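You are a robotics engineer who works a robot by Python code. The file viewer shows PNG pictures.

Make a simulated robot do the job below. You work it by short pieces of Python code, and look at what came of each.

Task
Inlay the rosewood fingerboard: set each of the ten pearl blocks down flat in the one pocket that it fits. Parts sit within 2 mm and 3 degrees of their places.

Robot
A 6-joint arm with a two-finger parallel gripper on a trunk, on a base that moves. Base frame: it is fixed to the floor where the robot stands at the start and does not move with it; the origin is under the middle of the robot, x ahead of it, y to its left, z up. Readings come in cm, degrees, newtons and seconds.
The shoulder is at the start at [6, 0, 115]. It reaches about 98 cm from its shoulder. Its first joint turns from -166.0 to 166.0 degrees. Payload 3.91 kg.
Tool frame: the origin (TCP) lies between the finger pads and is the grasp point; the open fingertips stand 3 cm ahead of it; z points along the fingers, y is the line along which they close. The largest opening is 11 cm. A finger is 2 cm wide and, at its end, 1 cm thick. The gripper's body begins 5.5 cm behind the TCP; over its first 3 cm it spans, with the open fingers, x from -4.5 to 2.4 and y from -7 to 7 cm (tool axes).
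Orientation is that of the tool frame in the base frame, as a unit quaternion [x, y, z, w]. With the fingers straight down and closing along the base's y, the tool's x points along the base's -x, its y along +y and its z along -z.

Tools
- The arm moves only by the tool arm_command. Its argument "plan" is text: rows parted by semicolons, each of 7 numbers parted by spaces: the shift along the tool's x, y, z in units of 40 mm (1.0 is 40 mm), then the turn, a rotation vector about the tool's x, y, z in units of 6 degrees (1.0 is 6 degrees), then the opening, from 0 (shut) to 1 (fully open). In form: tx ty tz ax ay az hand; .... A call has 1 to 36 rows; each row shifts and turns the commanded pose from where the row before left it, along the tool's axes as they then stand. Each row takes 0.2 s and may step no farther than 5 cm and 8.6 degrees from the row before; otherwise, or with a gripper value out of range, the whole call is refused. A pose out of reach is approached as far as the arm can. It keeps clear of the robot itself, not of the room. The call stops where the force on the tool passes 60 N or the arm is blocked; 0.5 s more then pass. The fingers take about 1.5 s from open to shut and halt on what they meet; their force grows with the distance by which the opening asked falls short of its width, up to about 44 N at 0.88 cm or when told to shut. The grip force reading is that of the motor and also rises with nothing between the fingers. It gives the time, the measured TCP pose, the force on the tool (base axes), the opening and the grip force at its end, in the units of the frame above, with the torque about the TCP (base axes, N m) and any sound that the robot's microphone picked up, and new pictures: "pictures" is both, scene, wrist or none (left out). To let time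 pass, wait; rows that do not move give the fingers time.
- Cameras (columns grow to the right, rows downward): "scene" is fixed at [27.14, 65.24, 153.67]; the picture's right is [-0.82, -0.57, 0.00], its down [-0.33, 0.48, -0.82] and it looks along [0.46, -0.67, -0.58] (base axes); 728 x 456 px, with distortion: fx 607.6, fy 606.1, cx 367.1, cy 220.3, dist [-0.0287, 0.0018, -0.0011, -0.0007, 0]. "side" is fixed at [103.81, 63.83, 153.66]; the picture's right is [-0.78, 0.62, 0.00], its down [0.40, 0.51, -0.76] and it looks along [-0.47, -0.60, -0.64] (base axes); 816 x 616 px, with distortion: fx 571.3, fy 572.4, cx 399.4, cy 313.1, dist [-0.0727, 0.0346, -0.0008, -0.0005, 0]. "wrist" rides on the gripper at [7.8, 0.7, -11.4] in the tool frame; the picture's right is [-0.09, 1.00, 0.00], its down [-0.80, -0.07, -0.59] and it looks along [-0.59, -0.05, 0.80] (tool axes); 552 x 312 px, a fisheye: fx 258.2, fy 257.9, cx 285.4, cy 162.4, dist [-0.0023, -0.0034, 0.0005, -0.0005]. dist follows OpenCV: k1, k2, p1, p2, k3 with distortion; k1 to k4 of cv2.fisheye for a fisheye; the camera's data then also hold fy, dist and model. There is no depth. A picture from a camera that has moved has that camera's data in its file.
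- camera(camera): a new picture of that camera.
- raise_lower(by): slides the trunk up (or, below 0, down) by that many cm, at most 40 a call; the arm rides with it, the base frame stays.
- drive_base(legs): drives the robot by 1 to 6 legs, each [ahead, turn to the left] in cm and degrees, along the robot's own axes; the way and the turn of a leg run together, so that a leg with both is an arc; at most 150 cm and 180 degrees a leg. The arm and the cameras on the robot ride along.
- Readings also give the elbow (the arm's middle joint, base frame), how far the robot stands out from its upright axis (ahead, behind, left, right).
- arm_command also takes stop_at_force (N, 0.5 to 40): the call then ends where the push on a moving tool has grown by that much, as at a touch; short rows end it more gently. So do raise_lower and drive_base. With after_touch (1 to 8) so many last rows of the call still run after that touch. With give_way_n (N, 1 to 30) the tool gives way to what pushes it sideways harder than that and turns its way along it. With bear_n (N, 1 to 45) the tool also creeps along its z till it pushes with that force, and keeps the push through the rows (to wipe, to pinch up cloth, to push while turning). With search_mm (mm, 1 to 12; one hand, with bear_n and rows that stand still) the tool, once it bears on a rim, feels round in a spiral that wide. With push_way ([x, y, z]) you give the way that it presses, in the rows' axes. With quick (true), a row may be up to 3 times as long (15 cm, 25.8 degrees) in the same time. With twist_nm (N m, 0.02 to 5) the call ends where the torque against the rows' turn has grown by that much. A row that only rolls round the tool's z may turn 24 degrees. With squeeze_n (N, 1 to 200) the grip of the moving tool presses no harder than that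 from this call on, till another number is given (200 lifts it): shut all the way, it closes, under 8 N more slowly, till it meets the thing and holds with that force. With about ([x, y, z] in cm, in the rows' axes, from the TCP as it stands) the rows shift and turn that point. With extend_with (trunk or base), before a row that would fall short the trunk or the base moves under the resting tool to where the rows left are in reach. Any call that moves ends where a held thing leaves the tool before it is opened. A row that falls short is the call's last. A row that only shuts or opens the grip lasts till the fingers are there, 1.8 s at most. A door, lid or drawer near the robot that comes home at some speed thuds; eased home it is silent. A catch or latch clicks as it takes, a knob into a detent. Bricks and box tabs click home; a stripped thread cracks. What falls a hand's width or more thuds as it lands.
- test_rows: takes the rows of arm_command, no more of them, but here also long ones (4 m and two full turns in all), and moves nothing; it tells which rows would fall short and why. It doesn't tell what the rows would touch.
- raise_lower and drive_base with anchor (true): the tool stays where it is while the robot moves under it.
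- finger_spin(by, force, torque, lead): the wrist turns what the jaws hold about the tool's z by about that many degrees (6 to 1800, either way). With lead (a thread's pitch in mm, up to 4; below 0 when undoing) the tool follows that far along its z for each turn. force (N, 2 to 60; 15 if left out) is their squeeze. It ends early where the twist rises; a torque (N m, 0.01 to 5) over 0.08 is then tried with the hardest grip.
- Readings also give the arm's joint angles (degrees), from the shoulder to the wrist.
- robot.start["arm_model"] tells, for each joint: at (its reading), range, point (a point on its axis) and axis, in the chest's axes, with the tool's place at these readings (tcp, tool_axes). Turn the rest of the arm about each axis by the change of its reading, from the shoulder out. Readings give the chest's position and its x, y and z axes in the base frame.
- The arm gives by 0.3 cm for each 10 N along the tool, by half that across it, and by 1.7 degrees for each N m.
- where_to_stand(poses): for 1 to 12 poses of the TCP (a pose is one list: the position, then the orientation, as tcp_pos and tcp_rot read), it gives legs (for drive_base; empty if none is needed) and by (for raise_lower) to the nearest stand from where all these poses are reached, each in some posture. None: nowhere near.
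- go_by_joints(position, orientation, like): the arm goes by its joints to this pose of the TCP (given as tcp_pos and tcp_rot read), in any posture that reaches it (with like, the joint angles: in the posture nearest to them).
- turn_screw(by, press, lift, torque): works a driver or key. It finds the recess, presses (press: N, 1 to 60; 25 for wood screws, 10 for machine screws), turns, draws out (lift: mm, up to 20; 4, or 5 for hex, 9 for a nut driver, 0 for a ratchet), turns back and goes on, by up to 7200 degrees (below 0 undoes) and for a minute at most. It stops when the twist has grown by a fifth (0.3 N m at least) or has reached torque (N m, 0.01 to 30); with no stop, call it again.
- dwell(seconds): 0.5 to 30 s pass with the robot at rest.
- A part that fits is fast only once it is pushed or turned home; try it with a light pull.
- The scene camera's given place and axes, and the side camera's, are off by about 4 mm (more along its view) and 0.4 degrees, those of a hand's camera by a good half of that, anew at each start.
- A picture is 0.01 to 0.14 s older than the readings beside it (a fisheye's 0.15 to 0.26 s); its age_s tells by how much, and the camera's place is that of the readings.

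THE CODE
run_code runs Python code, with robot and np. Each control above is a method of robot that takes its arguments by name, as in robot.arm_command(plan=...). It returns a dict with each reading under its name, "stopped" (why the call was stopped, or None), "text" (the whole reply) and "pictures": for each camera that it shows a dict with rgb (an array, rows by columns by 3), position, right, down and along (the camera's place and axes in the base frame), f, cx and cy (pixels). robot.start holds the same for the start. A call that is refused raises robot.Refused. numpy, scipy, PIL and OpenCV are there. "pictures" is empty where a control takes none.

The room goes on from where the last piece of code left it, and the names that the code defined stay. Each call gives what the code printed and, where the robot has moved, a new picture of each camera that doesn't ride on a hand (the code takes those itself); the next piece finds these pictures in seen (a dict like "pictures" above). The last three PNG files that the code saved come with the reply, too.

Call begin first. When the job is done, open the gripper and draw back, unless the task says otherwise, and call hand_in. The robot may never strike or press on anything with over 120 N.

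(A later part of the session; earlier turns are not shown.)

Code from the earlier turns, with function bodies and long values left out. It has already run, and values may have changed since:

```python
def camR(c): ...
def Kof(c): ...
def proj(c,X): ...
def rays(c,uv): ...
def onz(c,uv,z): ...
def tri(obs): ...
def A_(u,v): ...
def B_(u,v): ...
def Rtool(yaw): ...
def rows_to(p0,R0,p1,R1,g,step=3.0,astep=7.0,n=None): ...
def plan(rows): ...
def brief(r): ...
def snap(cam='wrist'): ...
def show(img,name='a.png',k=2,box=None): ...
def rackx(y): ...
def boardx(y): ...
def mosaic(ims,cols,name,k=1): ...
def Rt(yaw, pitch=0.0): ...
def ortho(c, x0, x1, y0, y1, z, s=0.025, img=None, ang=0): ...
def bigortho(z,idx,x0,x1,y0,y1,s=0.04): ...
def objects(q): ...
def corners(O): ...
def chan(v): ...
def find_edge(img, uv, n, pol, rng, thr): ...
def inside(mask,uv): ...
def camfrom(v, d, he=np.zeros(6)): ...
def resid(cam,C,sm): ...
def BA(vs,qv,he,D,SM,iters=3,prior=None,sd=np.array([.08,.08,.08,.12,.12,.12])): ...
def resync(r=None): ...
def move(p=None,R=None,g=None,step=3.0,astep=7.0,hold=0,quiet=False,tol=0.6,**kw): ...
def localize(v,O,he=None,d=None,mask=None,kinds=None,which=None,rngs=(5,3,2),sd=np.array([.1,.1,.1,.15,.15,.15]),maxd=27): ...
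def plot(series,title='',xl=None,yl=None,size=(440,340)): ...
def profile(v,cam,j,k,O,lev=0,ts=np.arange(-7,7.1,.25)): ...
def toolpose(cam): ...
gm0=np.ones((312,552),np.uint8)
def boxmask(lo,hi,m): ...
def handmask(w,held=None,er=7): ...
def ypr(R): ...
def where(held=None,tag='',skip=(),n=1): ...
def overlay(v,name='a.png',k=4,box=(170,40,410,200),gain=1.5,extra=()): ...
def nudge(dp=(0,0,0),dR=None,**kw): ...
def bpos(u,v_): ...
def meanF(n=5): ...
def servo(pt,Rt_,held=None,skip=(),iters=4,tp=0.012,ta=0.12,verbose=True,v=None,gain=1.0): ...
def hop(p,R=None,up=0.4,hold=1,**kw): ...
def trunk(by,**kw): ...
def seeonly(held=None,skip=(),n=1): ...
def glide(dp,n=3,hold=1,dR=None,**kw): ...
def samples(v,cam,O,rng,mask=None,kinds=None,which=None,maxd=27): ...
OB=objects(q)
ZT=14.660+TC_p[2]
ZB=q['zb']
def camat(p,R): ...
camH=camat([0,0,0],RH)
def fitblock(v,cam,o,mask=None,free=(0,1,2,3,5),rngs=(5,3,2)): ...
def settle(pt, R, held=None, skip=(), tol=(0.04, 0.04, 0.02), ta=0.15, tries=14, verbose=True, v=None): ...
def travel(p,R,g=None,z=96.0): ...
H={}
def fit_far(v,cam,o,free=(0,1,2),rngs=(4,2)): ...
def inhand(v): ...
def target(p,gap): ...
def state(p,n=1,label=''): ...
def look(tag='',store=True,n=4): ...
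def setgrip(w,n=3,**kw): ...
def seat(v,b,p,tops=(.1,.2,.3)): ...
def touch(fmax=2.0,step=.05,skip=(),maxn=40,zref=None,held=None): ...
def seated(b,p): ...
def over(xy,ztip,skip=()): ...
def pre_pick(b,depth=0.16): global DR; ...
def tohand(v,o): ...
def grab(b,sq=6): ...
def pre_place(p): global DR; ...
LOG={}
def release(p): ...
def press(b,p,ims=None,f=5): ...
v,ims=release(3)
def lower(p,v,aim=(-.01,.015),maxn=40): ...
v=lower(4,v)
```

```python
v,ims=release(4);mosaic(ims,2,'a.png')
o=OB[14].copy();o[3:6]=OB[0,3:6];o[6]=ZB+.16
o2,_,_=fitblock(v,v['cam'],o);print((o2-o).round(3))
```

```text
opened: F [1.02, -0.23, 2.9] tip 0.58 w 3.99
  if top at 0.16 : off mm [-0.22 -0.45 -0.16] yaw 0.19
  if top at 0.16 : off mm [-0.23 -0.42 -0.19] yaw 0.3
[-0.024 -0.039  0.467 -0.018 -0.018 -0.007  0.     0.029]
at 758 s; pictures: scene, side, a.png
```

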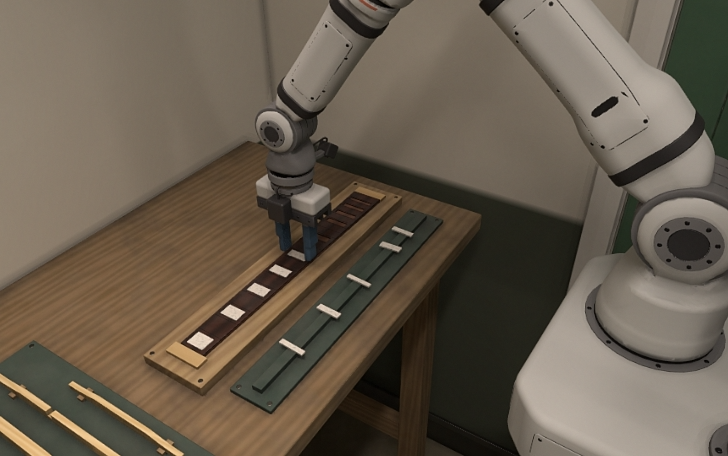

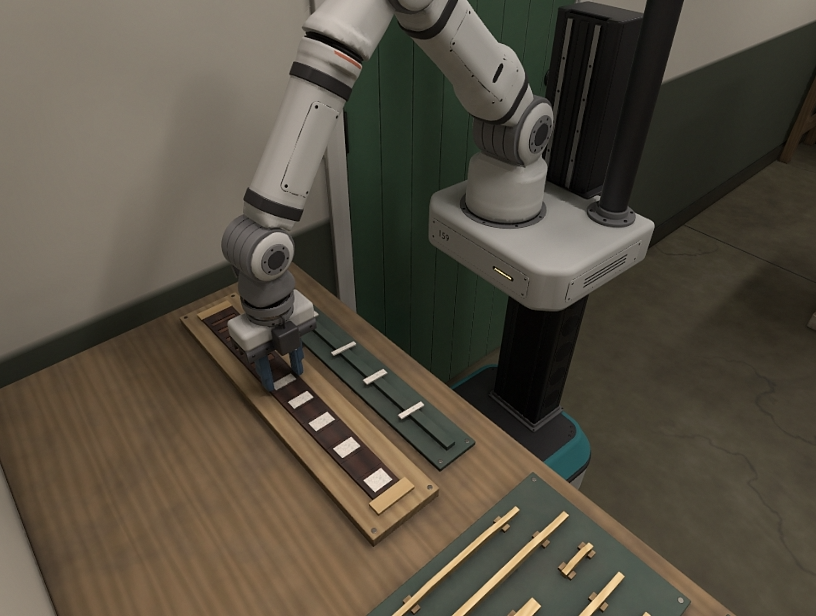

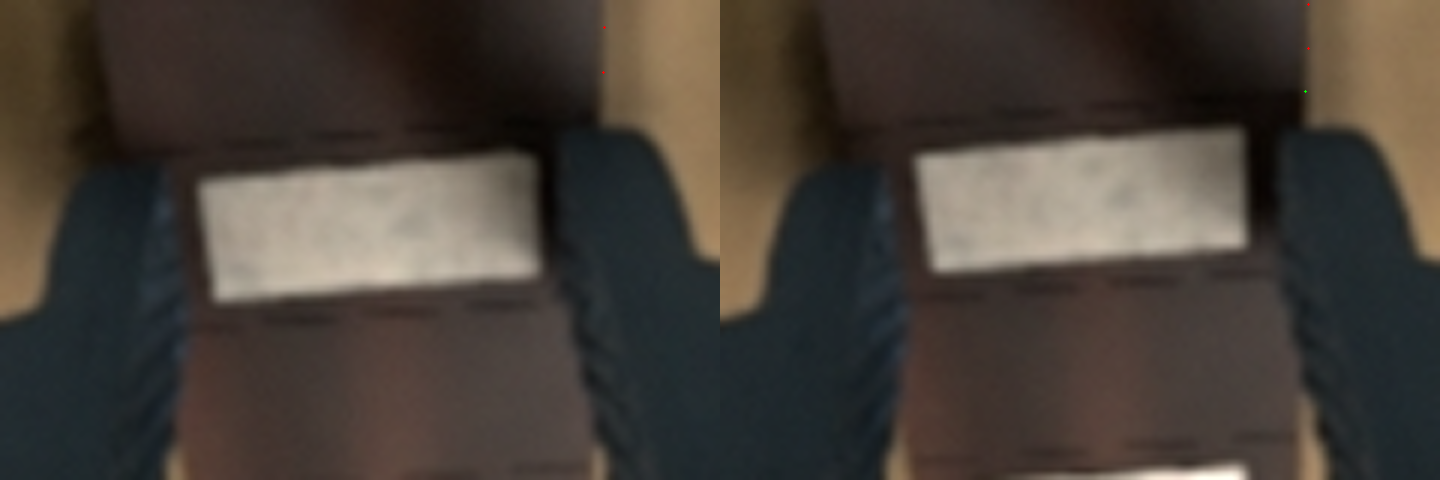

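```python
v=press(0,4)
assert LOG[4][1]<1.9
v=pre_pick(7,.16);v=grab(7)
v=pre_place(5);v=lower(5,v,aim=(-.01,.03))
overlay(v,'b.png',k=5,gain=1.6,box=(170,20,410,190));
```

```text
touch after 6 steps: tip 1.33 mm F [-0.24, 0.29, 2.0] xy [81.17  6.57] [92.63  0.04  0.04] n 189
touch after 4 steps: tip 1.27 mm F [0.52, 1.26, 5.12] xy [81.16  6.56] [92.58 -0.05 -0.15] n 189
  if top at 0.16 : off mm [-0.23 -0.61 -0.13] yaw -0.05
block 7 seen at [ 0.009 -0.006  0.075 -0.028]
before closing: block at [ 0.004 -0.003 -0.293 -0.025] in hand [-0.013 -0.036 -0.488  3.717] depth 1.56 mm [95.82 -0.02  0.03]
t799.6 p[70.24, -4.64, 92.92] ypr[95.84 -0.16 -0.01] F[-0.1, 0.0, -0.2] T[0.0, -0.01, 0.0] w3.68 ff5.4 stop:None [-0.21, 0.33, 0.02]
closed: block at [-0.023  0.025 -0.064 -0.018] in hand [-0.01   0.039 -0.185  3.723] depth 1.60 mm hand moved [-0.16 -0.46 -0.04]
lifted: slip [-0.01  0.   -0.05 -0.  ] w 3.68 5.4
lifted: slip [-0.01 -0.01 -0.1   0.  ] w 3.68 5.7
 blk err mm [-1.61 -0.27 10.  ] yaw -0.26 tilt [0.14 0.44] tip 11.40 slip [-0.06  0.01 -0.02  0.03] F [ 0.04 -0.01 -0.15] w 3.68 n 148
 blk err mm [ 0.22 -0.46  2.88] yaw -0.13 tilt [-0.21 -0.03] tip 4.27 slip [-0.01 -0.05  0.11 -0.01] F [ 0.15 -0.21 -0.06] w 3.68 n 129
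d0 blk err mm [ 0.21 -0.47  2.97] yaw -0.20 tilt [-0.22 -0.07] tip 4.36 slip [-0.03 -0.04  0.04 -0.04] F [0.03 0.06 0.04] w 3.68 n 130
d1 blk err mm [ 0.21 -0.35  2.8 ] yaw -0.10 tilt [-0.18 -0.02] tip 4.20 slip [-0.   -0.05  0.12 -0.09] F [-0.36 -0.08 -0.01] w 3.68 n 125
d2 blk err mm [-0.18  0.42  1.5 ] yaw -0.19 tilt [-0.26 -0.04] tip 2.90 slip [ 0.   -0.04  0.08 -0.09] F [ 0.19  0.04 -0.17] w 3.68 n 124
d3 blk err mm [-0.16  0.49  1.44] yaw -0.21 tilt [-0.24  0.01] tip 2.83 slip [ 0.02 -0.04  0.03 -0.08] F [0.   0.02 0.18] w 3.68 n 125
d4 blk err mm [-0.02  0.63  1.15] yaw -0.13 tilt [-0.22 -0.04] tip 2.55 slip [-0.02 -0.04  0.12 -0.05] F [0.09 0.21 0.19] w 3.68 n 125
d5 blk err mm [-0.63 -0.07  1.13] yaw -0.34 tilt [-0.24 -0.12] tip 2.53 slip [-0.02  0.07 -0.07 -0.03] F [ 0.09 -0.03 -0.09] w 3.68 n 126
d6 blk err mm [-0.65  0.04  1.17] yaw -0.30 tilt [-0.19 -0.15] tip 2.56 slip [-0.    0.07 -0.06 -0.03] F [0.02 0.   0.16] w 3.68 n 126
d7 blk err mm [0.34 0.59 0.6 ] yaw -0.19 tilt [-0.26 -0.06] tip 2.00 slip [-0.03 -0.    0.08 -0.02] F [-0.1   0.   -0.05] w 3.68 n 125
d8 blk err mm [0.36 0.29 0.81] yaw -0.32 tilt [-0.31 -0.12] tip 2.20 slip [-0.03 -0.01  0.02 -0.  ] F [-0.14  0.11 -0.07] w 3.68 n 126
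d9 blk err mm [0.38 0.63 0.55] yaw -0.30 tilt [-0.29 -0.02] tip 1.94 slip [-0.    0.01 -0.06 -0.04] F [-0.17  0.01 -0.05] w 3.68 n 123
d10 blk err mm [0.38 0.62 0.58] yaw -0.22 tilt [-0.25 -0.03] tip 1.97 slip [-0.02 -0.    0.04 -0.05] F [-0.1  -0.06 -0.03] w 3.68 n 124
d11 blk err mm [-0.3   0.26  0.23] yaw -0.37 tilt [-0.23 -0.01] tip 1.62 slip [-0.02  0.1  -0.12 -0.04] F [-0.11  0.06 -0.19] w 3.68 n 126
d12 blk err mm [-0.2   0.01  0.52] yaw -0.40 tilt [-0.29 -0.07] tip 1.91 slip [-0.02  0.09 -0.11 -0.04] F [ 0.    0.07 -0.05] w 3.68 n 127
d13 blk err mm [-0.22  0.14  0.43] yaw -0.37 tilt [-0.25 -0.08] tip 1.82 slip [ 0.01  0.1  -0.1  -0.06] F [ 0.04  0.08 -0.16] w 3.68 n 130
d14 blk err mm [-0.26  0.22  0.27] yaw -0.35 tilt [-0.24 -0.02] tip 1.66 slip [-0.01  0.08 -0.1  -0.04] F [-0.2  0.1  0.1] w 3.68 n 126
d15 blk err mm [ 0.01 -0.02  0.27] yaw -0.38 tilt [-0.3  -0.06] tip 1.66 slip [-0.02  0.09 -0.12 -0.02] F [-0.03  0.04 -0.12] w 3.68 n 133
d16 blk err mm [-0.07  0.12  0.13] yaw -0.40 tilt [-0.26 -0.04] tip 1.52 slip [-0.04  0.09 -0.12 -0.01] F [ 0.18 -0.32 -0.27] w 3.68 n 121
d17 blk err mm [ 0.07  0.51 -1.12] yaw 0.01 tilt [-0.23  0.02] tip 0.27 slip [0.03 0.27 0.24 0.03] F [-0.49  0.36  0.55] w 3.68 n 130
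d18 blk err mm [ 0.09  0.47 -1.06] yaw -0.06 tilt [-0.24  0.01] tip 0.34 slip [0.02 0.29 0.18 0.04] F [-0.12  0.26  0.47] w 3.68 n 128
d19 blk err mm [ 0.05  0.5  -1.11] yaw 0.04 tilt [-0.24 -0.  ] tip 0.28 slip [0.01 0.27 0.27 0.01] F [-0.59  0.24  0.5 ] w 3.68 n 130
d20 blk err mm [ 0.01  0.53 -1.22] yaw 0.01 tilt [-0.27 -0.02] tip 0.18 slip [0.02 0.26 0.26 0.03] F [1.32 1.3  2.59] w 3.68 n 122
at 841 s; pictures: scene, side, a.png, b.png
```

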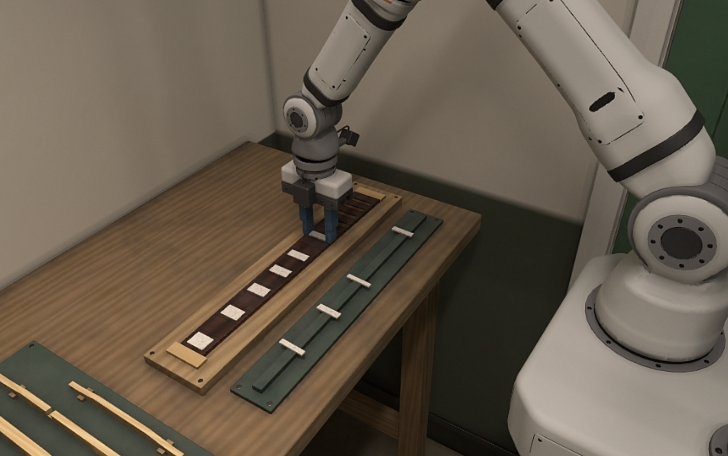

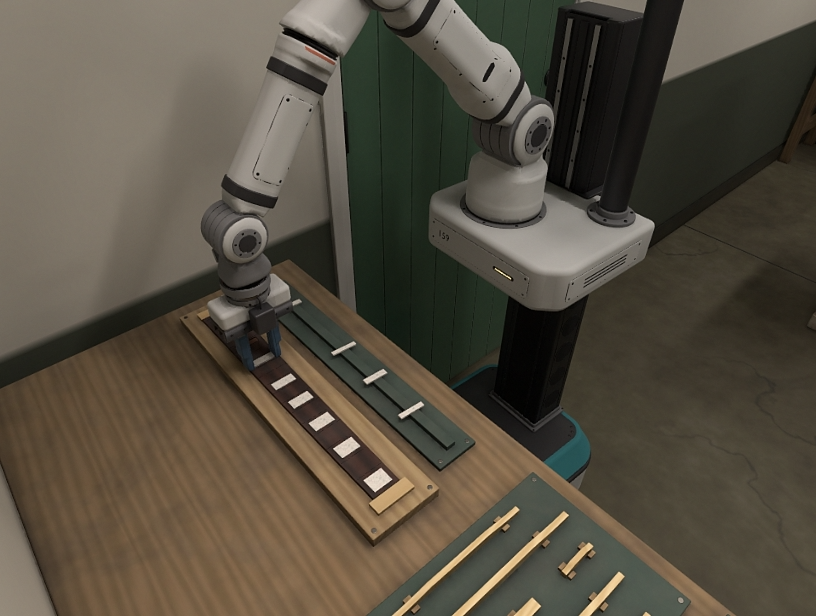

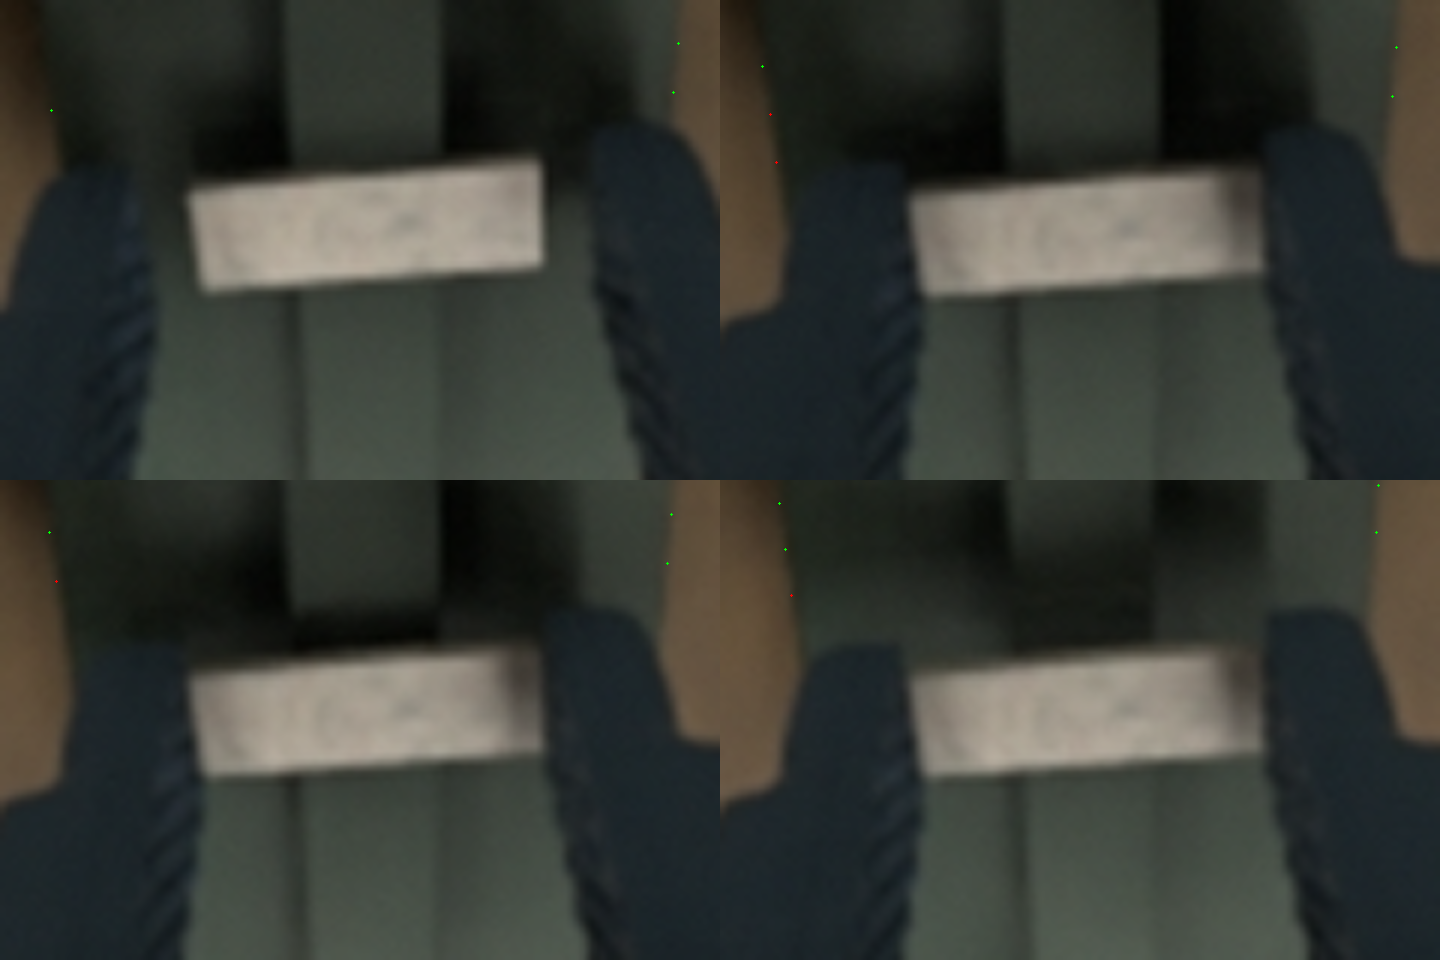

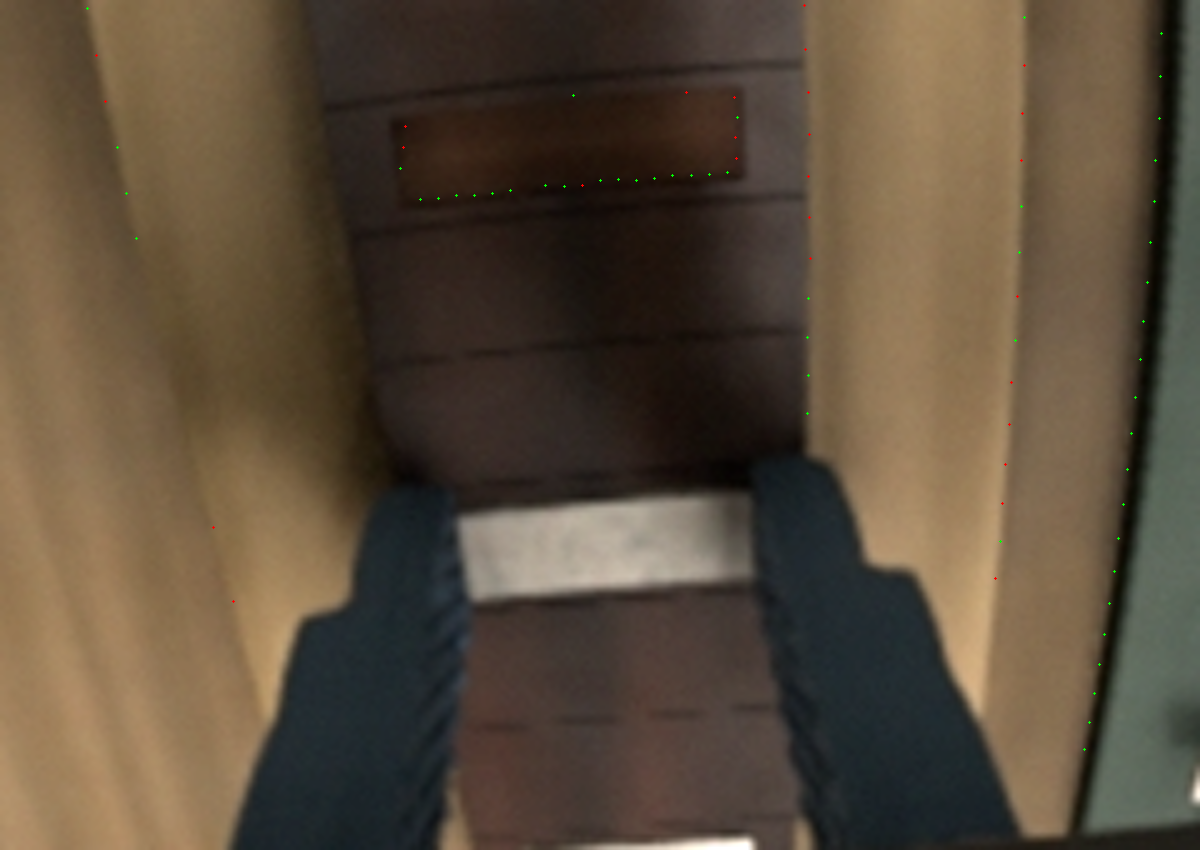

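```python
v,ims=release(5);mosaic(ims,2,'a.png')
o=OB[15].copy();o[3:6]=OB[7,3:6];o[6]=ZB+.16
o2,_,_=fitblock(v,v['cam'],o);print((o2-o).round(3))
```

```text
opened: F [0.95, 1.02, 3.1] tip 0.22 w 4.11
  if top at 0.16 : off mm [ 0.02 -0.02 -0.22] yaw -0.21
  if top at 0.16 : off mm [ 0.08  0.04 -0.28] yaw -0.13
[ 0.008  0.014 -0.081 -0.029 -0.029 -0.019  0.     0.029]
at 845 s; pictures: scene, side, a.png
```

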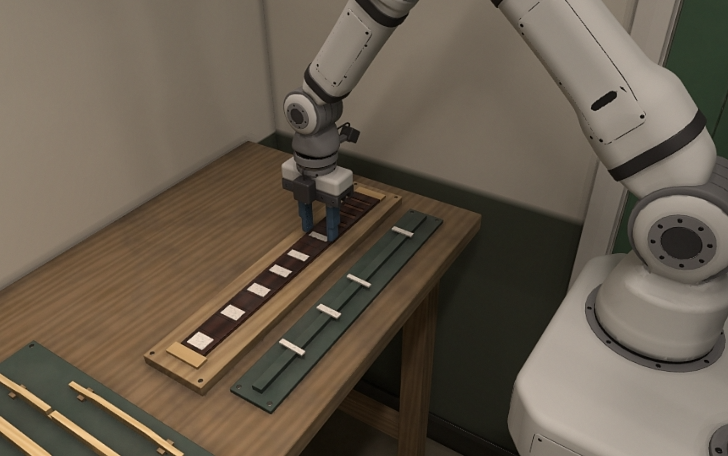

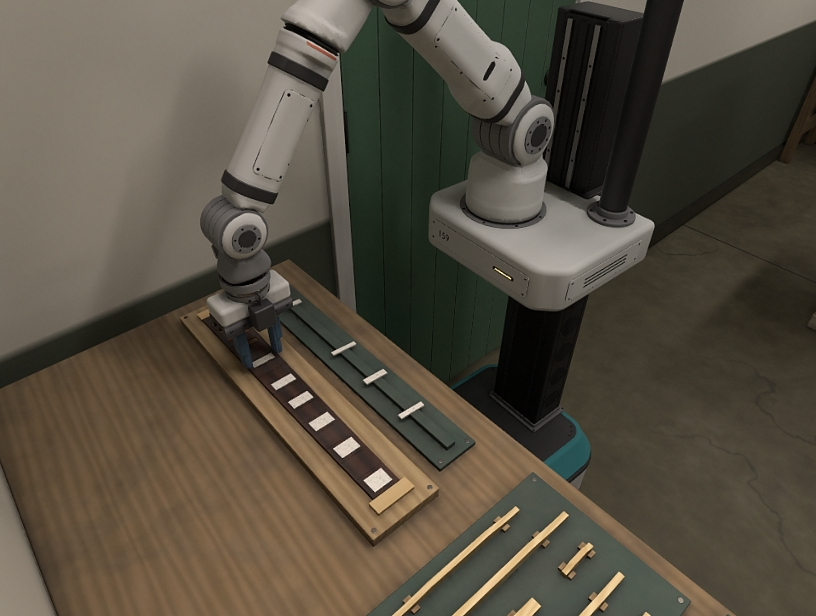

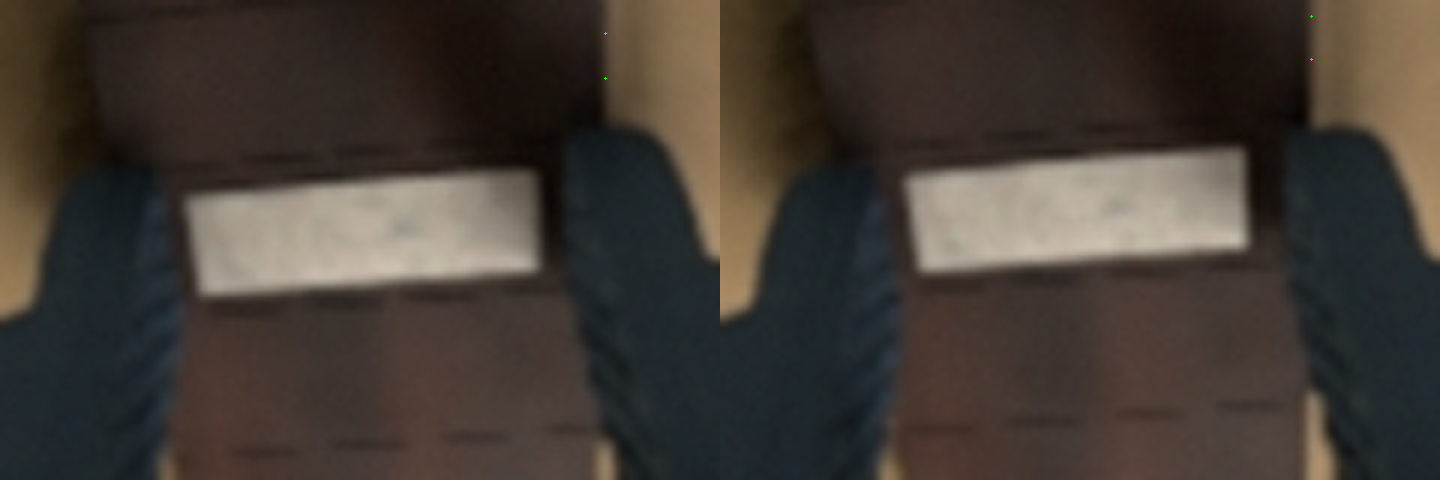

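```python
v=press(7,5)
assert LOG[5][1]<1.6
v=pre_pick(3,.16);v=grab(3)
v=pre_place(6);v=lower(6,v,aim=(-.005,.03))
overlay(v,'b.png',k=5,gain=1.6,box=(170,20,410,190));
```

```text
touch after 8 steps: tip 1.26 mm F [-0.13, 0.13, 1.53] xy [81.39  0.47] [92.5  -0.1  -0.14] n 157
touch after 4 steps: tip 1.22 mm F [0.84, 0.48, 5.28] xy [81.37  0.45] [92.51 -0.16 -0.31] n 149
  if top at 0.16 : off mm [ 0.03 -0.28 -0.31] yaw -0.16
block 3 seen at [-0.013  0.148  0.148 -0.028]
before closing: block at [-0.    -0.072 -0.255 -0.01 ] in hand [ 0.002 -0.029 -0.226  3.885] depth 1.55 mm [89.65  0.1   0.  ]
t896.6 p[69.46, 13.77, 92.91] ypr[89.68  0.24  0.08] F[0.1, -0.7, 1.2] T[0.02, 0.01, -0.01] w3.84 ff5.8 stop:None [-0.08, -0.2, 0.1]
closed: block at [ 0.338 -0.079 -0.161 -0.572] in hand [ 0.25   0.005 -0.082  3.371] depth 1.34 mm hand moved [ 0.68 -0.37  0.21]
lifted: slip [-0.19 -0.01  0.01  0.34] w 3.84 5.9
lifted: slip [ 0.46 -0.02 -0.04 -0.93] w 3.84 5.5
 blk err mm [-2.11  0.65 10.39] yaw 0.28 tilt [0.35 0.25] tip 12.06 slip [-0.6   0.02  0.05  1.  ] F [-0.44  0.12  0.05] w 3.84 n 231
 blk err mm [-0.22  0.17  3.63] yaw 0.24 tilt [ 0.08 -0.23] tip 5.28 slip [-0.17  0.03  0.04  0.18] F [ 0.06 -0.14  0.08] w 3.84 n 207
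d0 blk err mm [-12.54  -0.38   3.25] yaw 0.49 tilt [ 0.12 -0.24] tip 4.95 slip [-12.64  -0.01   0.24  25.13] F [-0.17  0.06  0.01] w 3.84 n 206
d1 blk err mm [1.63 0.18 2.94] yaw 0.17 tilt [-0.   -0.24] tip 4.59 slip [ 1.06  0.04  0.   -2.25] F [0.12 0.04 0.08] w 3.84 n 204
d2 blk err mm [0.58 0.32 2.74] yaw 0.26 tilt [ 0.09 -0.19] tip 4.39 slip [ 0.11  0.04 -0.   -0.38] F [0.01 0.01 0.03] w 3.84 n 209
d3 blk err mm [-2.49  0.97  1.51] yaw 0.34 tilt [ 0.09 -0.2 ] tip 3.17 slip [-2.65  0.04  0.11  5.13] F [ 0.1  -0.28 -0.25] w 3.84 n 197
d4 blk err mm [-0.37  1.08  1.69] yaw 0.27 tilt [ 0.11 -0.3 ] tip 3.33 slip [-0.46  0.04  0.04  0.76] F [0. 0. 0.] w 3.84 n 193
d5 blk err mm [-0.08  0.43  1.11] yaw 0.25 tilt [-0.05 -0.27] tip 2.75 slip [-0.39 -0.02  0.09  0.63] F [ 0.12 -0.29  0.08] w 3.84 n 212
d6 blk err mm [-0.15  0.53  0.93] yaw 0.26 tilt [ 0.01 -0.25] tip 2.58 slip [-0.41 -0.01  0.08  0.7 ] F [ 0.21 -0.09 -0.09] w 3.84 n 202
d7 blk err mm [0.02 0.55 0.59] yaw 0.24 tilt [ 0.03 -0.25] tip 2.24 slip [-0.4  -0.01  0.06  0.65] F [-0.14  0.08 -0.2 ] w 3.84 n 208
d8 blk err mm [-0.8   0.18 -0.41] yaw -0.09 tilt [-0.05  0.27] tip 1.26 slip [-0.85  0.24 -0.24  1.59] F [ 0.27 -0.02 -0.19] w 3.84 n 208
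d9 blk err mm [ 2.14  0.49 -0.57] yaw -0.13 tilt [-0.02  0.04] tip 1.09 slip [ 1.86  0.25 -0.35 -3.85] F [ 0.06 -0.04  0.02] w 3.84 n 209
d10 blk err mm [ 8.89  0.71 -0.52] yaw -0.21 tilt [-0.04  0.08] tip 1.15 slip [  8.51   0.2   -0.43 -17.17] F [ 0.18  0.01 -0.09] w 3.84 n 199
d11 blk err mm [-0.15  0.32 -0.5 ] yaw -0.08 tilt [-0.03  0.01] tip 1.16 slip [-0.44  0.24 -0.28  0.74] F [ 0.09  0.04 -0.08] w 3.84 n 212
d12 blk err mm [-0.75 -0.25 -0.63] yaw 0.12 tilt [-0.03 -0.04] tip 1.02 slip [-0.45  0.38  0.    0.84] F [0.14 0.12 0.26] w 3.84 n 206
d13 blk err mm [-0.69 -0.12 -0.92] yaw 0.23 tilt [0.05 0.06] tip 0.74 slip [-0.38  0.38  0.04  0.75] F [-0.01  0.01  0.06] w 3.84 n 210
d14 blk err mm [ 0.83  0.66 -1.07] yaw 0.21 tilt [0.08 0.1 ] tip 0.59 slip [ 0.25  0.41 -0.04 -0.48] F [0.02 0.01 0.3 ] w 3.84 n 206
d15 blk err mm [ 0.01  0.06 -1.06] yaw 0.21 tilt [0.01 0.09] tip 0.60 slip [-0.1   0.43 -0.03  0.21] F [0.34 0.02 0.62] w 3.84 n 204
d16 blk err mm [ 1.52  0.14 -0.89] yaw 0.09 tilt [-0.01  0.01] tip 0.77 slip [ 1.48  0.43 -0.14 -3.02] F [0.32 0.15 0.75] w 3.84 n 199
d17 blk err mm [ 3.81  0.97 -1.49] yaw 0.11 tilt [0.02 0.1 ] tip 0.18 slip [ 4.14  0.49 -0.1  -8.25] F [ 0.64 -0.68  2.58] w 3.84 n 202
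at 944 s; pictures: scene, side, a.png, b.png
```

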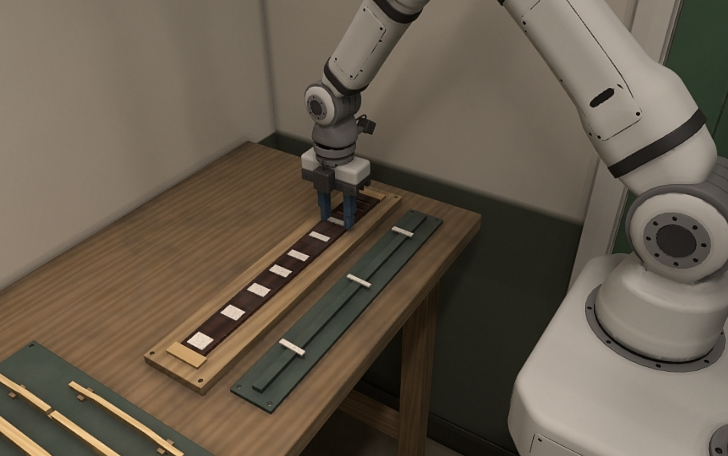

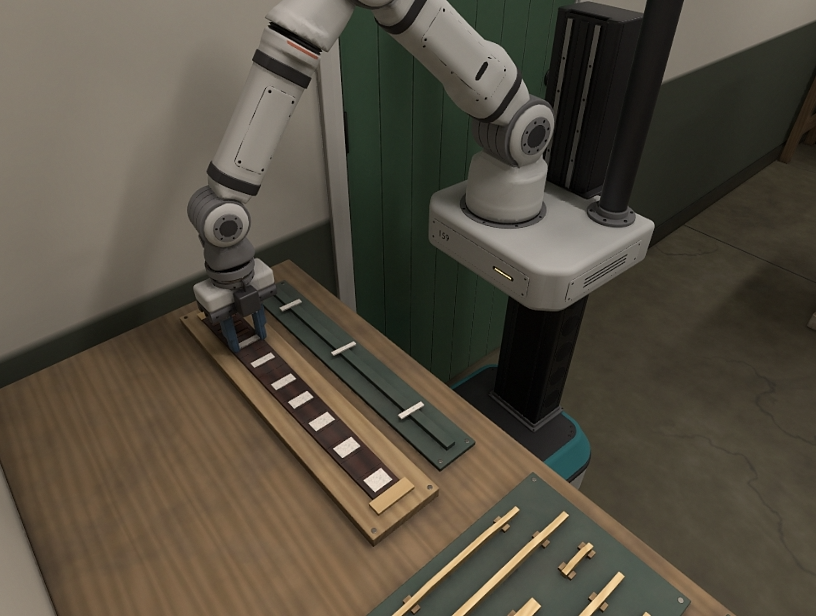

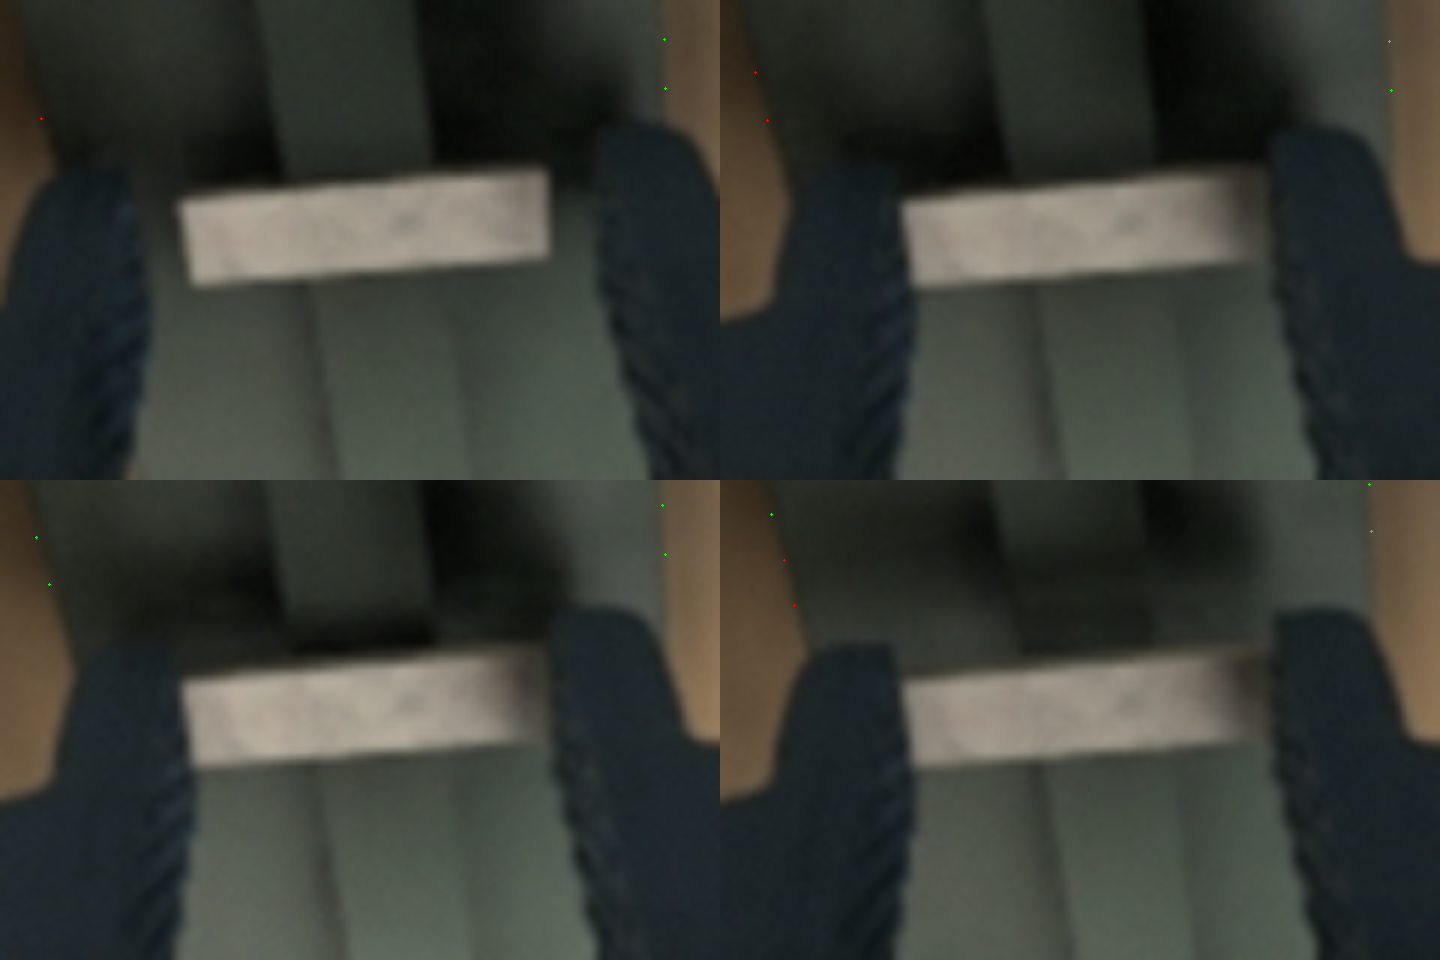

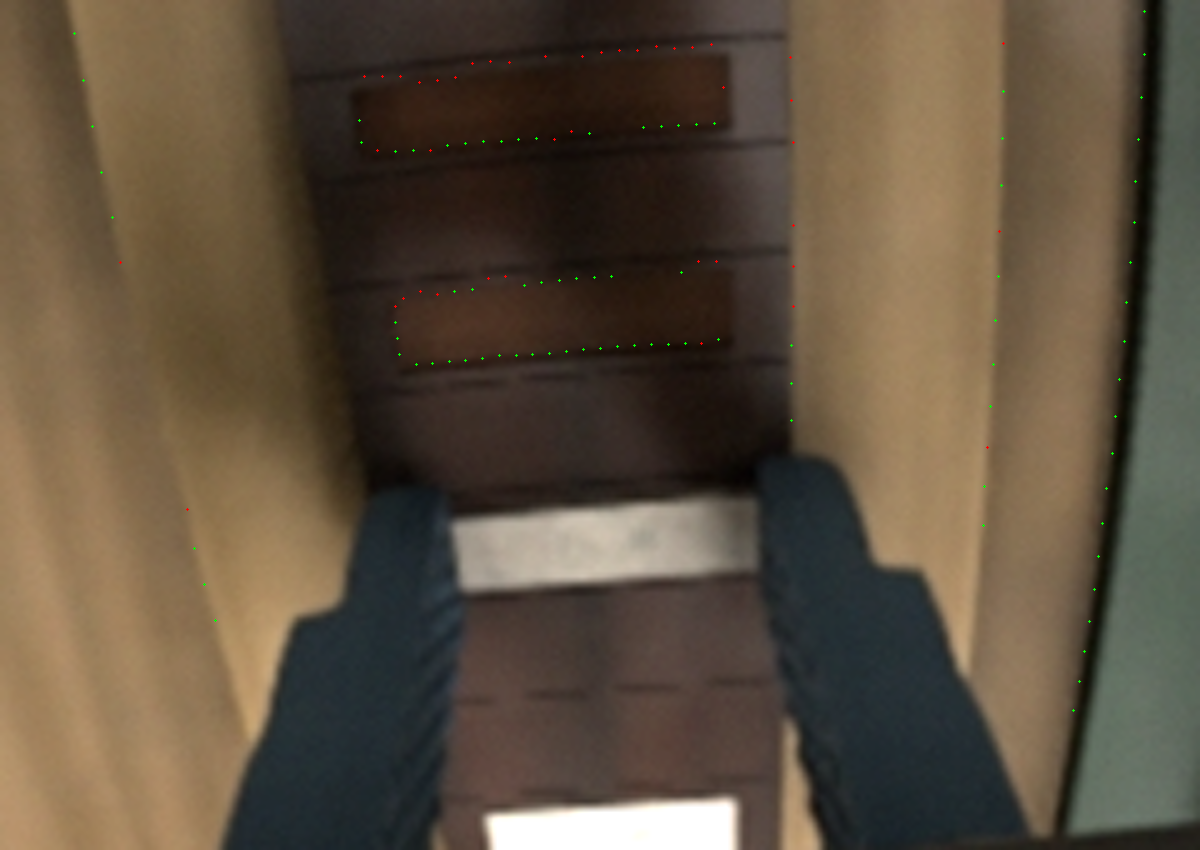

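```python
XH=-0.016
def inhand(v):
    o=H['o'].copy();o[5]=OB[H['b'],5];o[0]=XH;o[3]=o[4]=OB[H['b'],3]
    o,sm,rr=fit_far(v,camH,o,free=(1,2));H['now']=o;H['sm']=sm;H['rr']=rr
    return o
_ff=fit_far
def fit_far(v,cam,o,free=(0,1,2),rngs=(4,2)):
    if 0 in free: return _ff(v,cam,o,free,rngs)
    o=np.array(o,float)
    def mk(o): o=o.copy();o[4]=o[3];o[7]=o[6]-.3;return o[None]
    for rng in rngs:
        sm=samples(v,cam,mk(o),rng,gm0,{0:'b'},[0]);sm=sm[sm[:,1]==1]
        for it in range(4):
            r=resid(cam,corners(mk(o)),sm);J=np.array([(resid(cam,corners(mk(o+np.eye(8)[a]*1e-4)),sm)-r)/1e-4 for a in free]).T
            w=1/(1+(r/.25)**2);o[list(free)]-=np.linalg.solve(J.T@(J*w[:,None])+1e-3*np.eye(len(free)),J.T@(w*r))
    return mk(o)[0],sm,r
H['o']=inhand(H['v0']);H['o0']=H['o'].copy();print(H['o'].round(3))
v=state(6)
glide([0,0,.3],n=2);v=state(6,n=2)
o=H['o'].copy();print(fitblock(v,camH,o,rngs=(2,2))[0].round(3))
overlay(v,'b.png',k=8,gain=1.6,box=(220,80,360,170),extra=[(proj(camH,corners(H['now'])[0,0]),(255,255,0))]);
```

```text
[-0.016  0.006 -0.058  3.894  3.894  1.074 -2.942 -3.242]
 blk err mm [-3.07  0.83 -1.54] yaw 0.22 tilt [0.08 0.12] tip 0.12 slip [ 0.    0.5  -0.07  0.  ] F [ 0.89 -0.27  2.8 ] w 3.84 n 205
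 blk err mm [-2.87  0.76  1.17] yaw 0.36 tilt [0.04 0.04] tip 2.83 slip [0.   0.39 0.1  0.  ] F [-0.08  0.13  0.19] w 3.84 n 202
[-0.017 -0.003 -0.019  3.903  3.903  1.169 -2.942 -3.242]
at 946 s; pictures: scene, side, b.png
```

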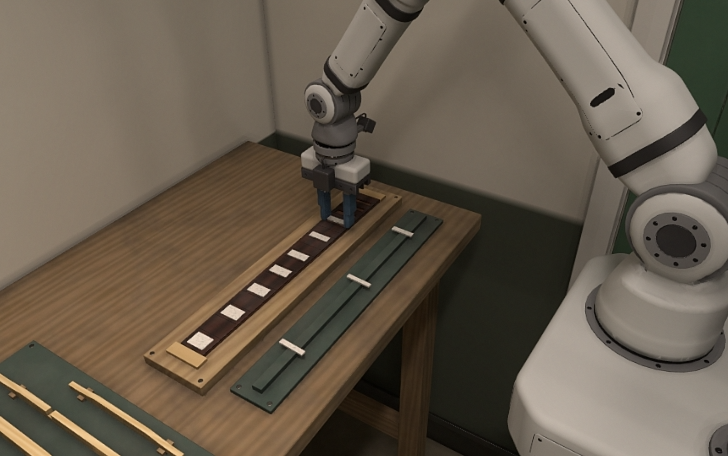

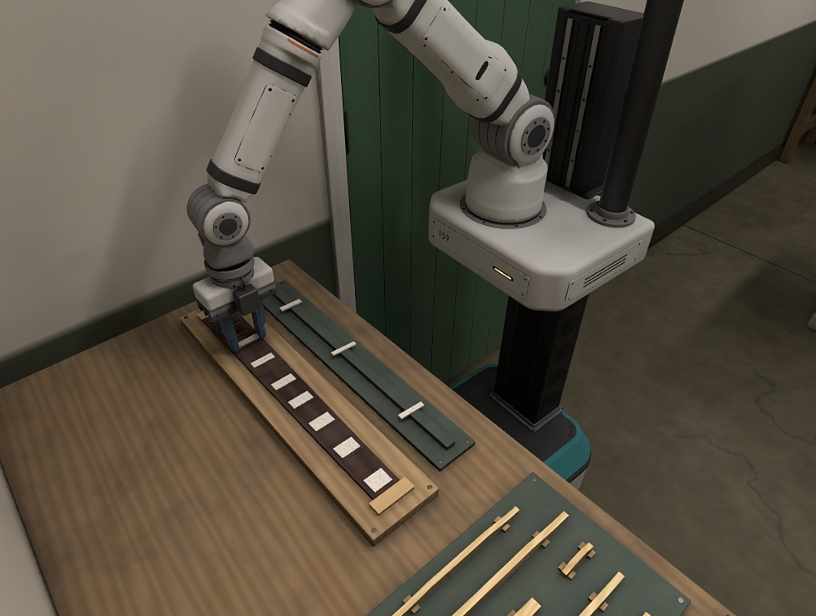

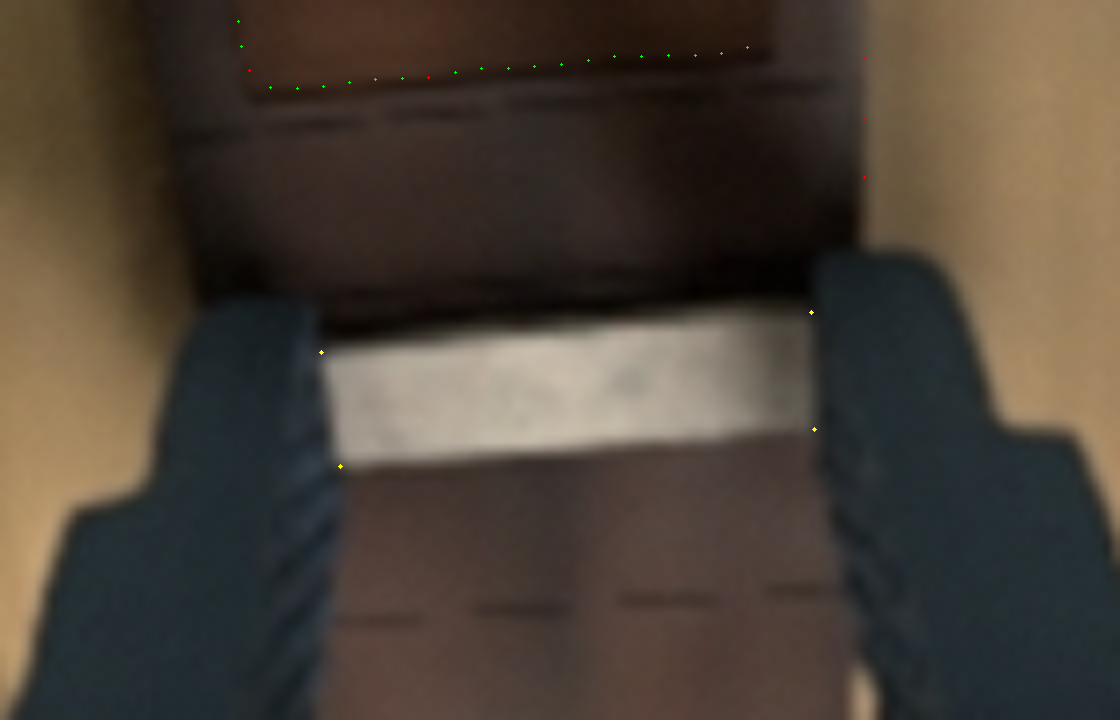

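```python
H['o'][6]=-ZT+.29;H['o'][7]=H['o'][6]-.3;H['o']=inhand(v);H['o0']=H['o'].copy();print(H['o'].round(3))
pt,R=target(6,.25)
v=settle(pt,R,held=OB[3,5],tol=(.04,.04,.06),ta=.25,verbose=False)
v=state(6)
def fine(p,v,aim=(0,0),tol=.02,maxn=40,fmin=.8):
    for i in range(maxn):
        e=v['e'][:2]-np.array(aim);F=v['F'][2]
        if F>fmin and np.abs(e).max()<tol: break
        dz=-.035 if (F<fmin and (np.abs(e).max()<.035 or v['tip']>.15)) else (.03 if F>2.5 else 0)
        glide([*np.clip(-e*.4,-.025,.025),dz],n=1,hold=0)
        v=state(p,label='f%d'%i)
    return v
v=fine(6,v)
overlay(v,'b.png',k=8,gain=1.6,box=(220,80,360,170),extra=[(proj(camH,corners(H['now'])[0,0]),(255,255,0))]);
```

```text
[-0.016 -0.048  0.015  3.894  3.894  1.074 -2.786 -3.086]
 blk err mm [-0.4   0.07  2.26] yaw -0.25 tilt [0.07 0.12] tip 2.36 slip [ 0.   -0.01 -0.11  0.  ] F [ 0.    0.15 -0.05] w 3.84 n 206
f0 blk err mm [-0.29 -0.09  2.06] yaw -0.38 tilt [0.01 0.04] tip 2.16 slip [ 0.   -0.03 -0.15  0.  ] F [-0.11  0.12 -0.16] w 3.84 n 199
f1 blk err mm [-0.09 -0.02  1.7 ] yaw -0.22 tilt [0.06 0.1 ] tip 1.79 slip [ 0.   -0.03 -0.02  0.  ] F [0.22 0.13 0.24] w 3.84 n 203
f2 blk err mm [-0.01  0.11  1.32] yaw -0.17 tilt [0.15 0.06] tip 1.42 slip [ 0.   -0.03 -0.02  0.  ] F [-0.04  0.   -0.1 ] w 3.84 n 195
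f3 blk err mm [0.26 0.14 1.09] yaw -0.12 tilt [0.07 0.12] tip 1.18 slip [ 0.   -0.02  0.02  0.  ] F [-0.07 -0.03 -0.14] w 3.84 n 205
f4 blk err mm [0.29 0.03 1.16] yaw -0.13 tilt [-0.    0.12] tip 1.26 slip [ 0.   -0.03  0.06  0.  ] F [-0.01  0.09 -0.23] w 3.84 n 208
f5 blk err mm [0.42 0.09 0.79] yaw -0.12 tilt [0.04 0.11] tip 0.89 slip [ 0.   -0.    0.06  0.  ] F [ 0.09 -0.01 -0.09] w 3.84 n 197
f6 blk err mm [0.4  0.07 0.84] yaw -0.14 tilt [0.03 0.09] tip 0.94 slip [ 0.   -0.    0.05  0.  ] F [-0.14 -0.29  0.13] w 3.84 n 203
f7 blk err mm [-0.19 -0.34  0.49] yaw -0.37 tilt [0.   0.15] tip 0.59 slip [ 0.    0.12 -0.19  0.  ] F [-0.16 -0.11 -0.37] w 3.84 n 205
f8 blk err mm [-0.39  0.48 -0.1 ] yaw -0.13 tilt [0.02 0.14] tip 0.00 slip [0.   0.02 0.05 0.  ] F [0.3  0.53 0.43] w 3.84 n 204
f9 blk err mm [-0.49  0.57 -0.15] yaw -0.06 tilt [0.08 0.11] tip -0.05 slip [0.   0.01 0.07 0.  ] F [0.06 0.24 0.01] w 3.84 n 195
f10 blk err mm [-0.38  0.55 -0.11] yaw -0.07 tilt [0.01 0.17] tip -0.01 slip [0.   0.03 0.08 0.  ] F [-0.06  0.08  0.  ] w 3.84 n 204
f11 blk err mm [ 0.05  0.03 -0.03] yaw -0.36 tilt [0.01 0.09] tip 0.07 slip [ 0.    0.11 -0.21  0.  ] F [-0.29  0.17  0.92] w 3.84 n 203
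at 982 s; pictures: scene, side, b.png
```

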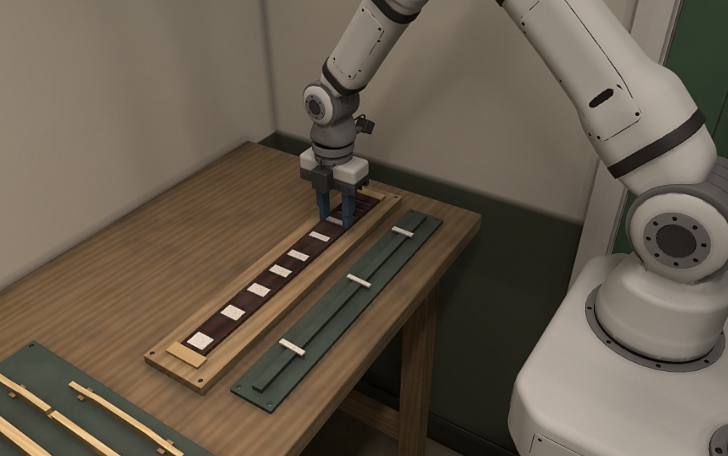

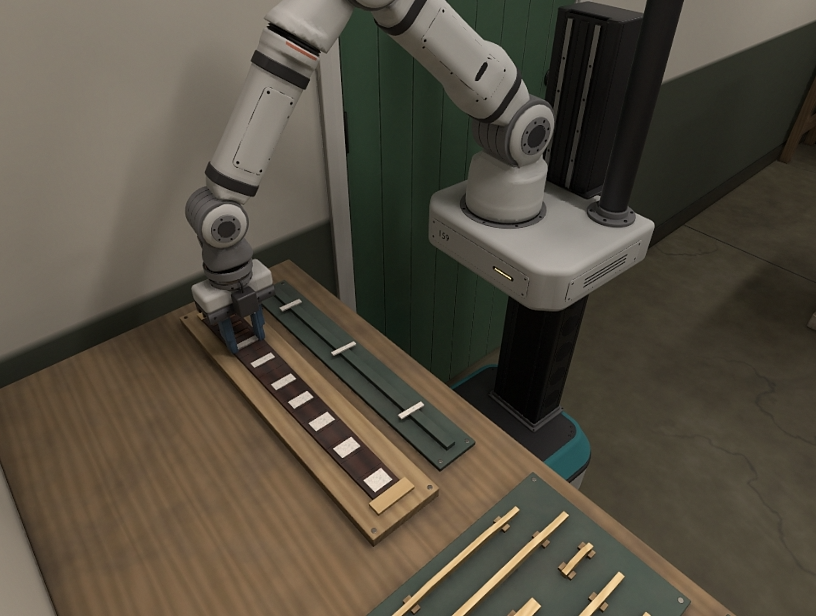

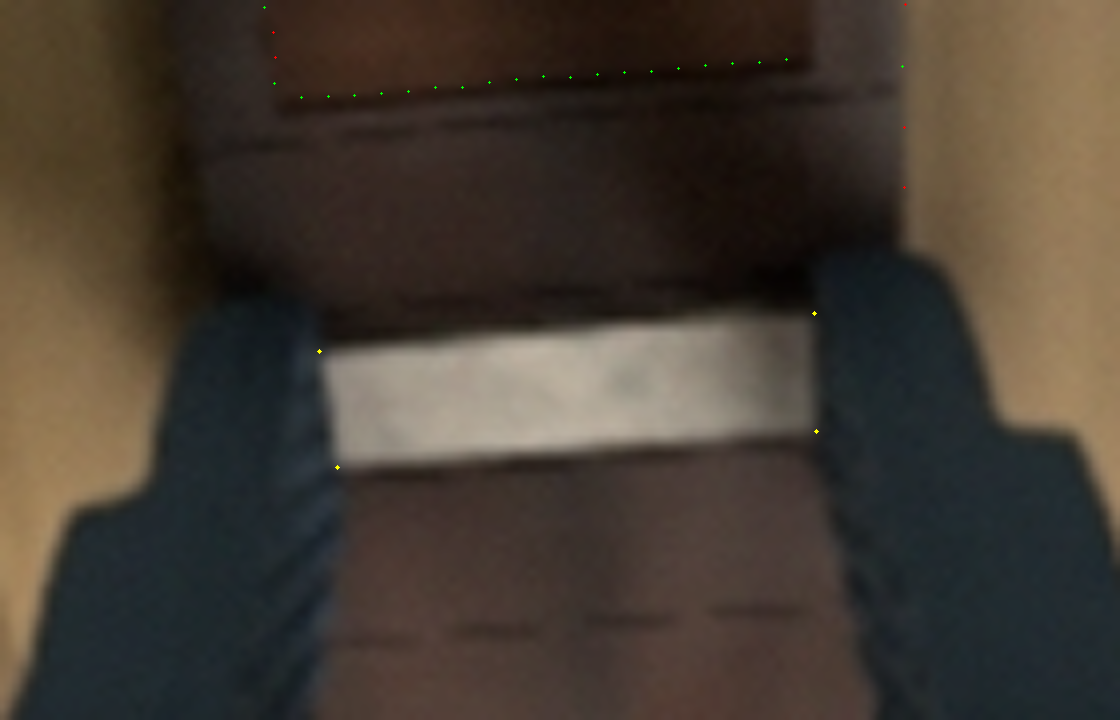

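```python
v,ims=release(6);mosaic(ims,2,'a.png')
o=OB[16].copy();o[3:6]=OB[3,3:6];o[6]=ZB+.16
o2,_,_=fitblock(v,v['cam'],o);print((o2-o).round(3))
```

```text
opened: F [0.18, 0.04, 0.48] tip 0.04 w 4.3
  if top at 0.16 : off mm [ 0.01  0.03 -0.32] yaw 0.54
  if top at 0.16 : off mm [-0.01  0.01 -0.1 ] yaw 0.39
[-0.002  0.007  0.48  -0.01  -0.01  -0.01   0.     0.029]
at 986 s; pictures: scene, side, a.png
```

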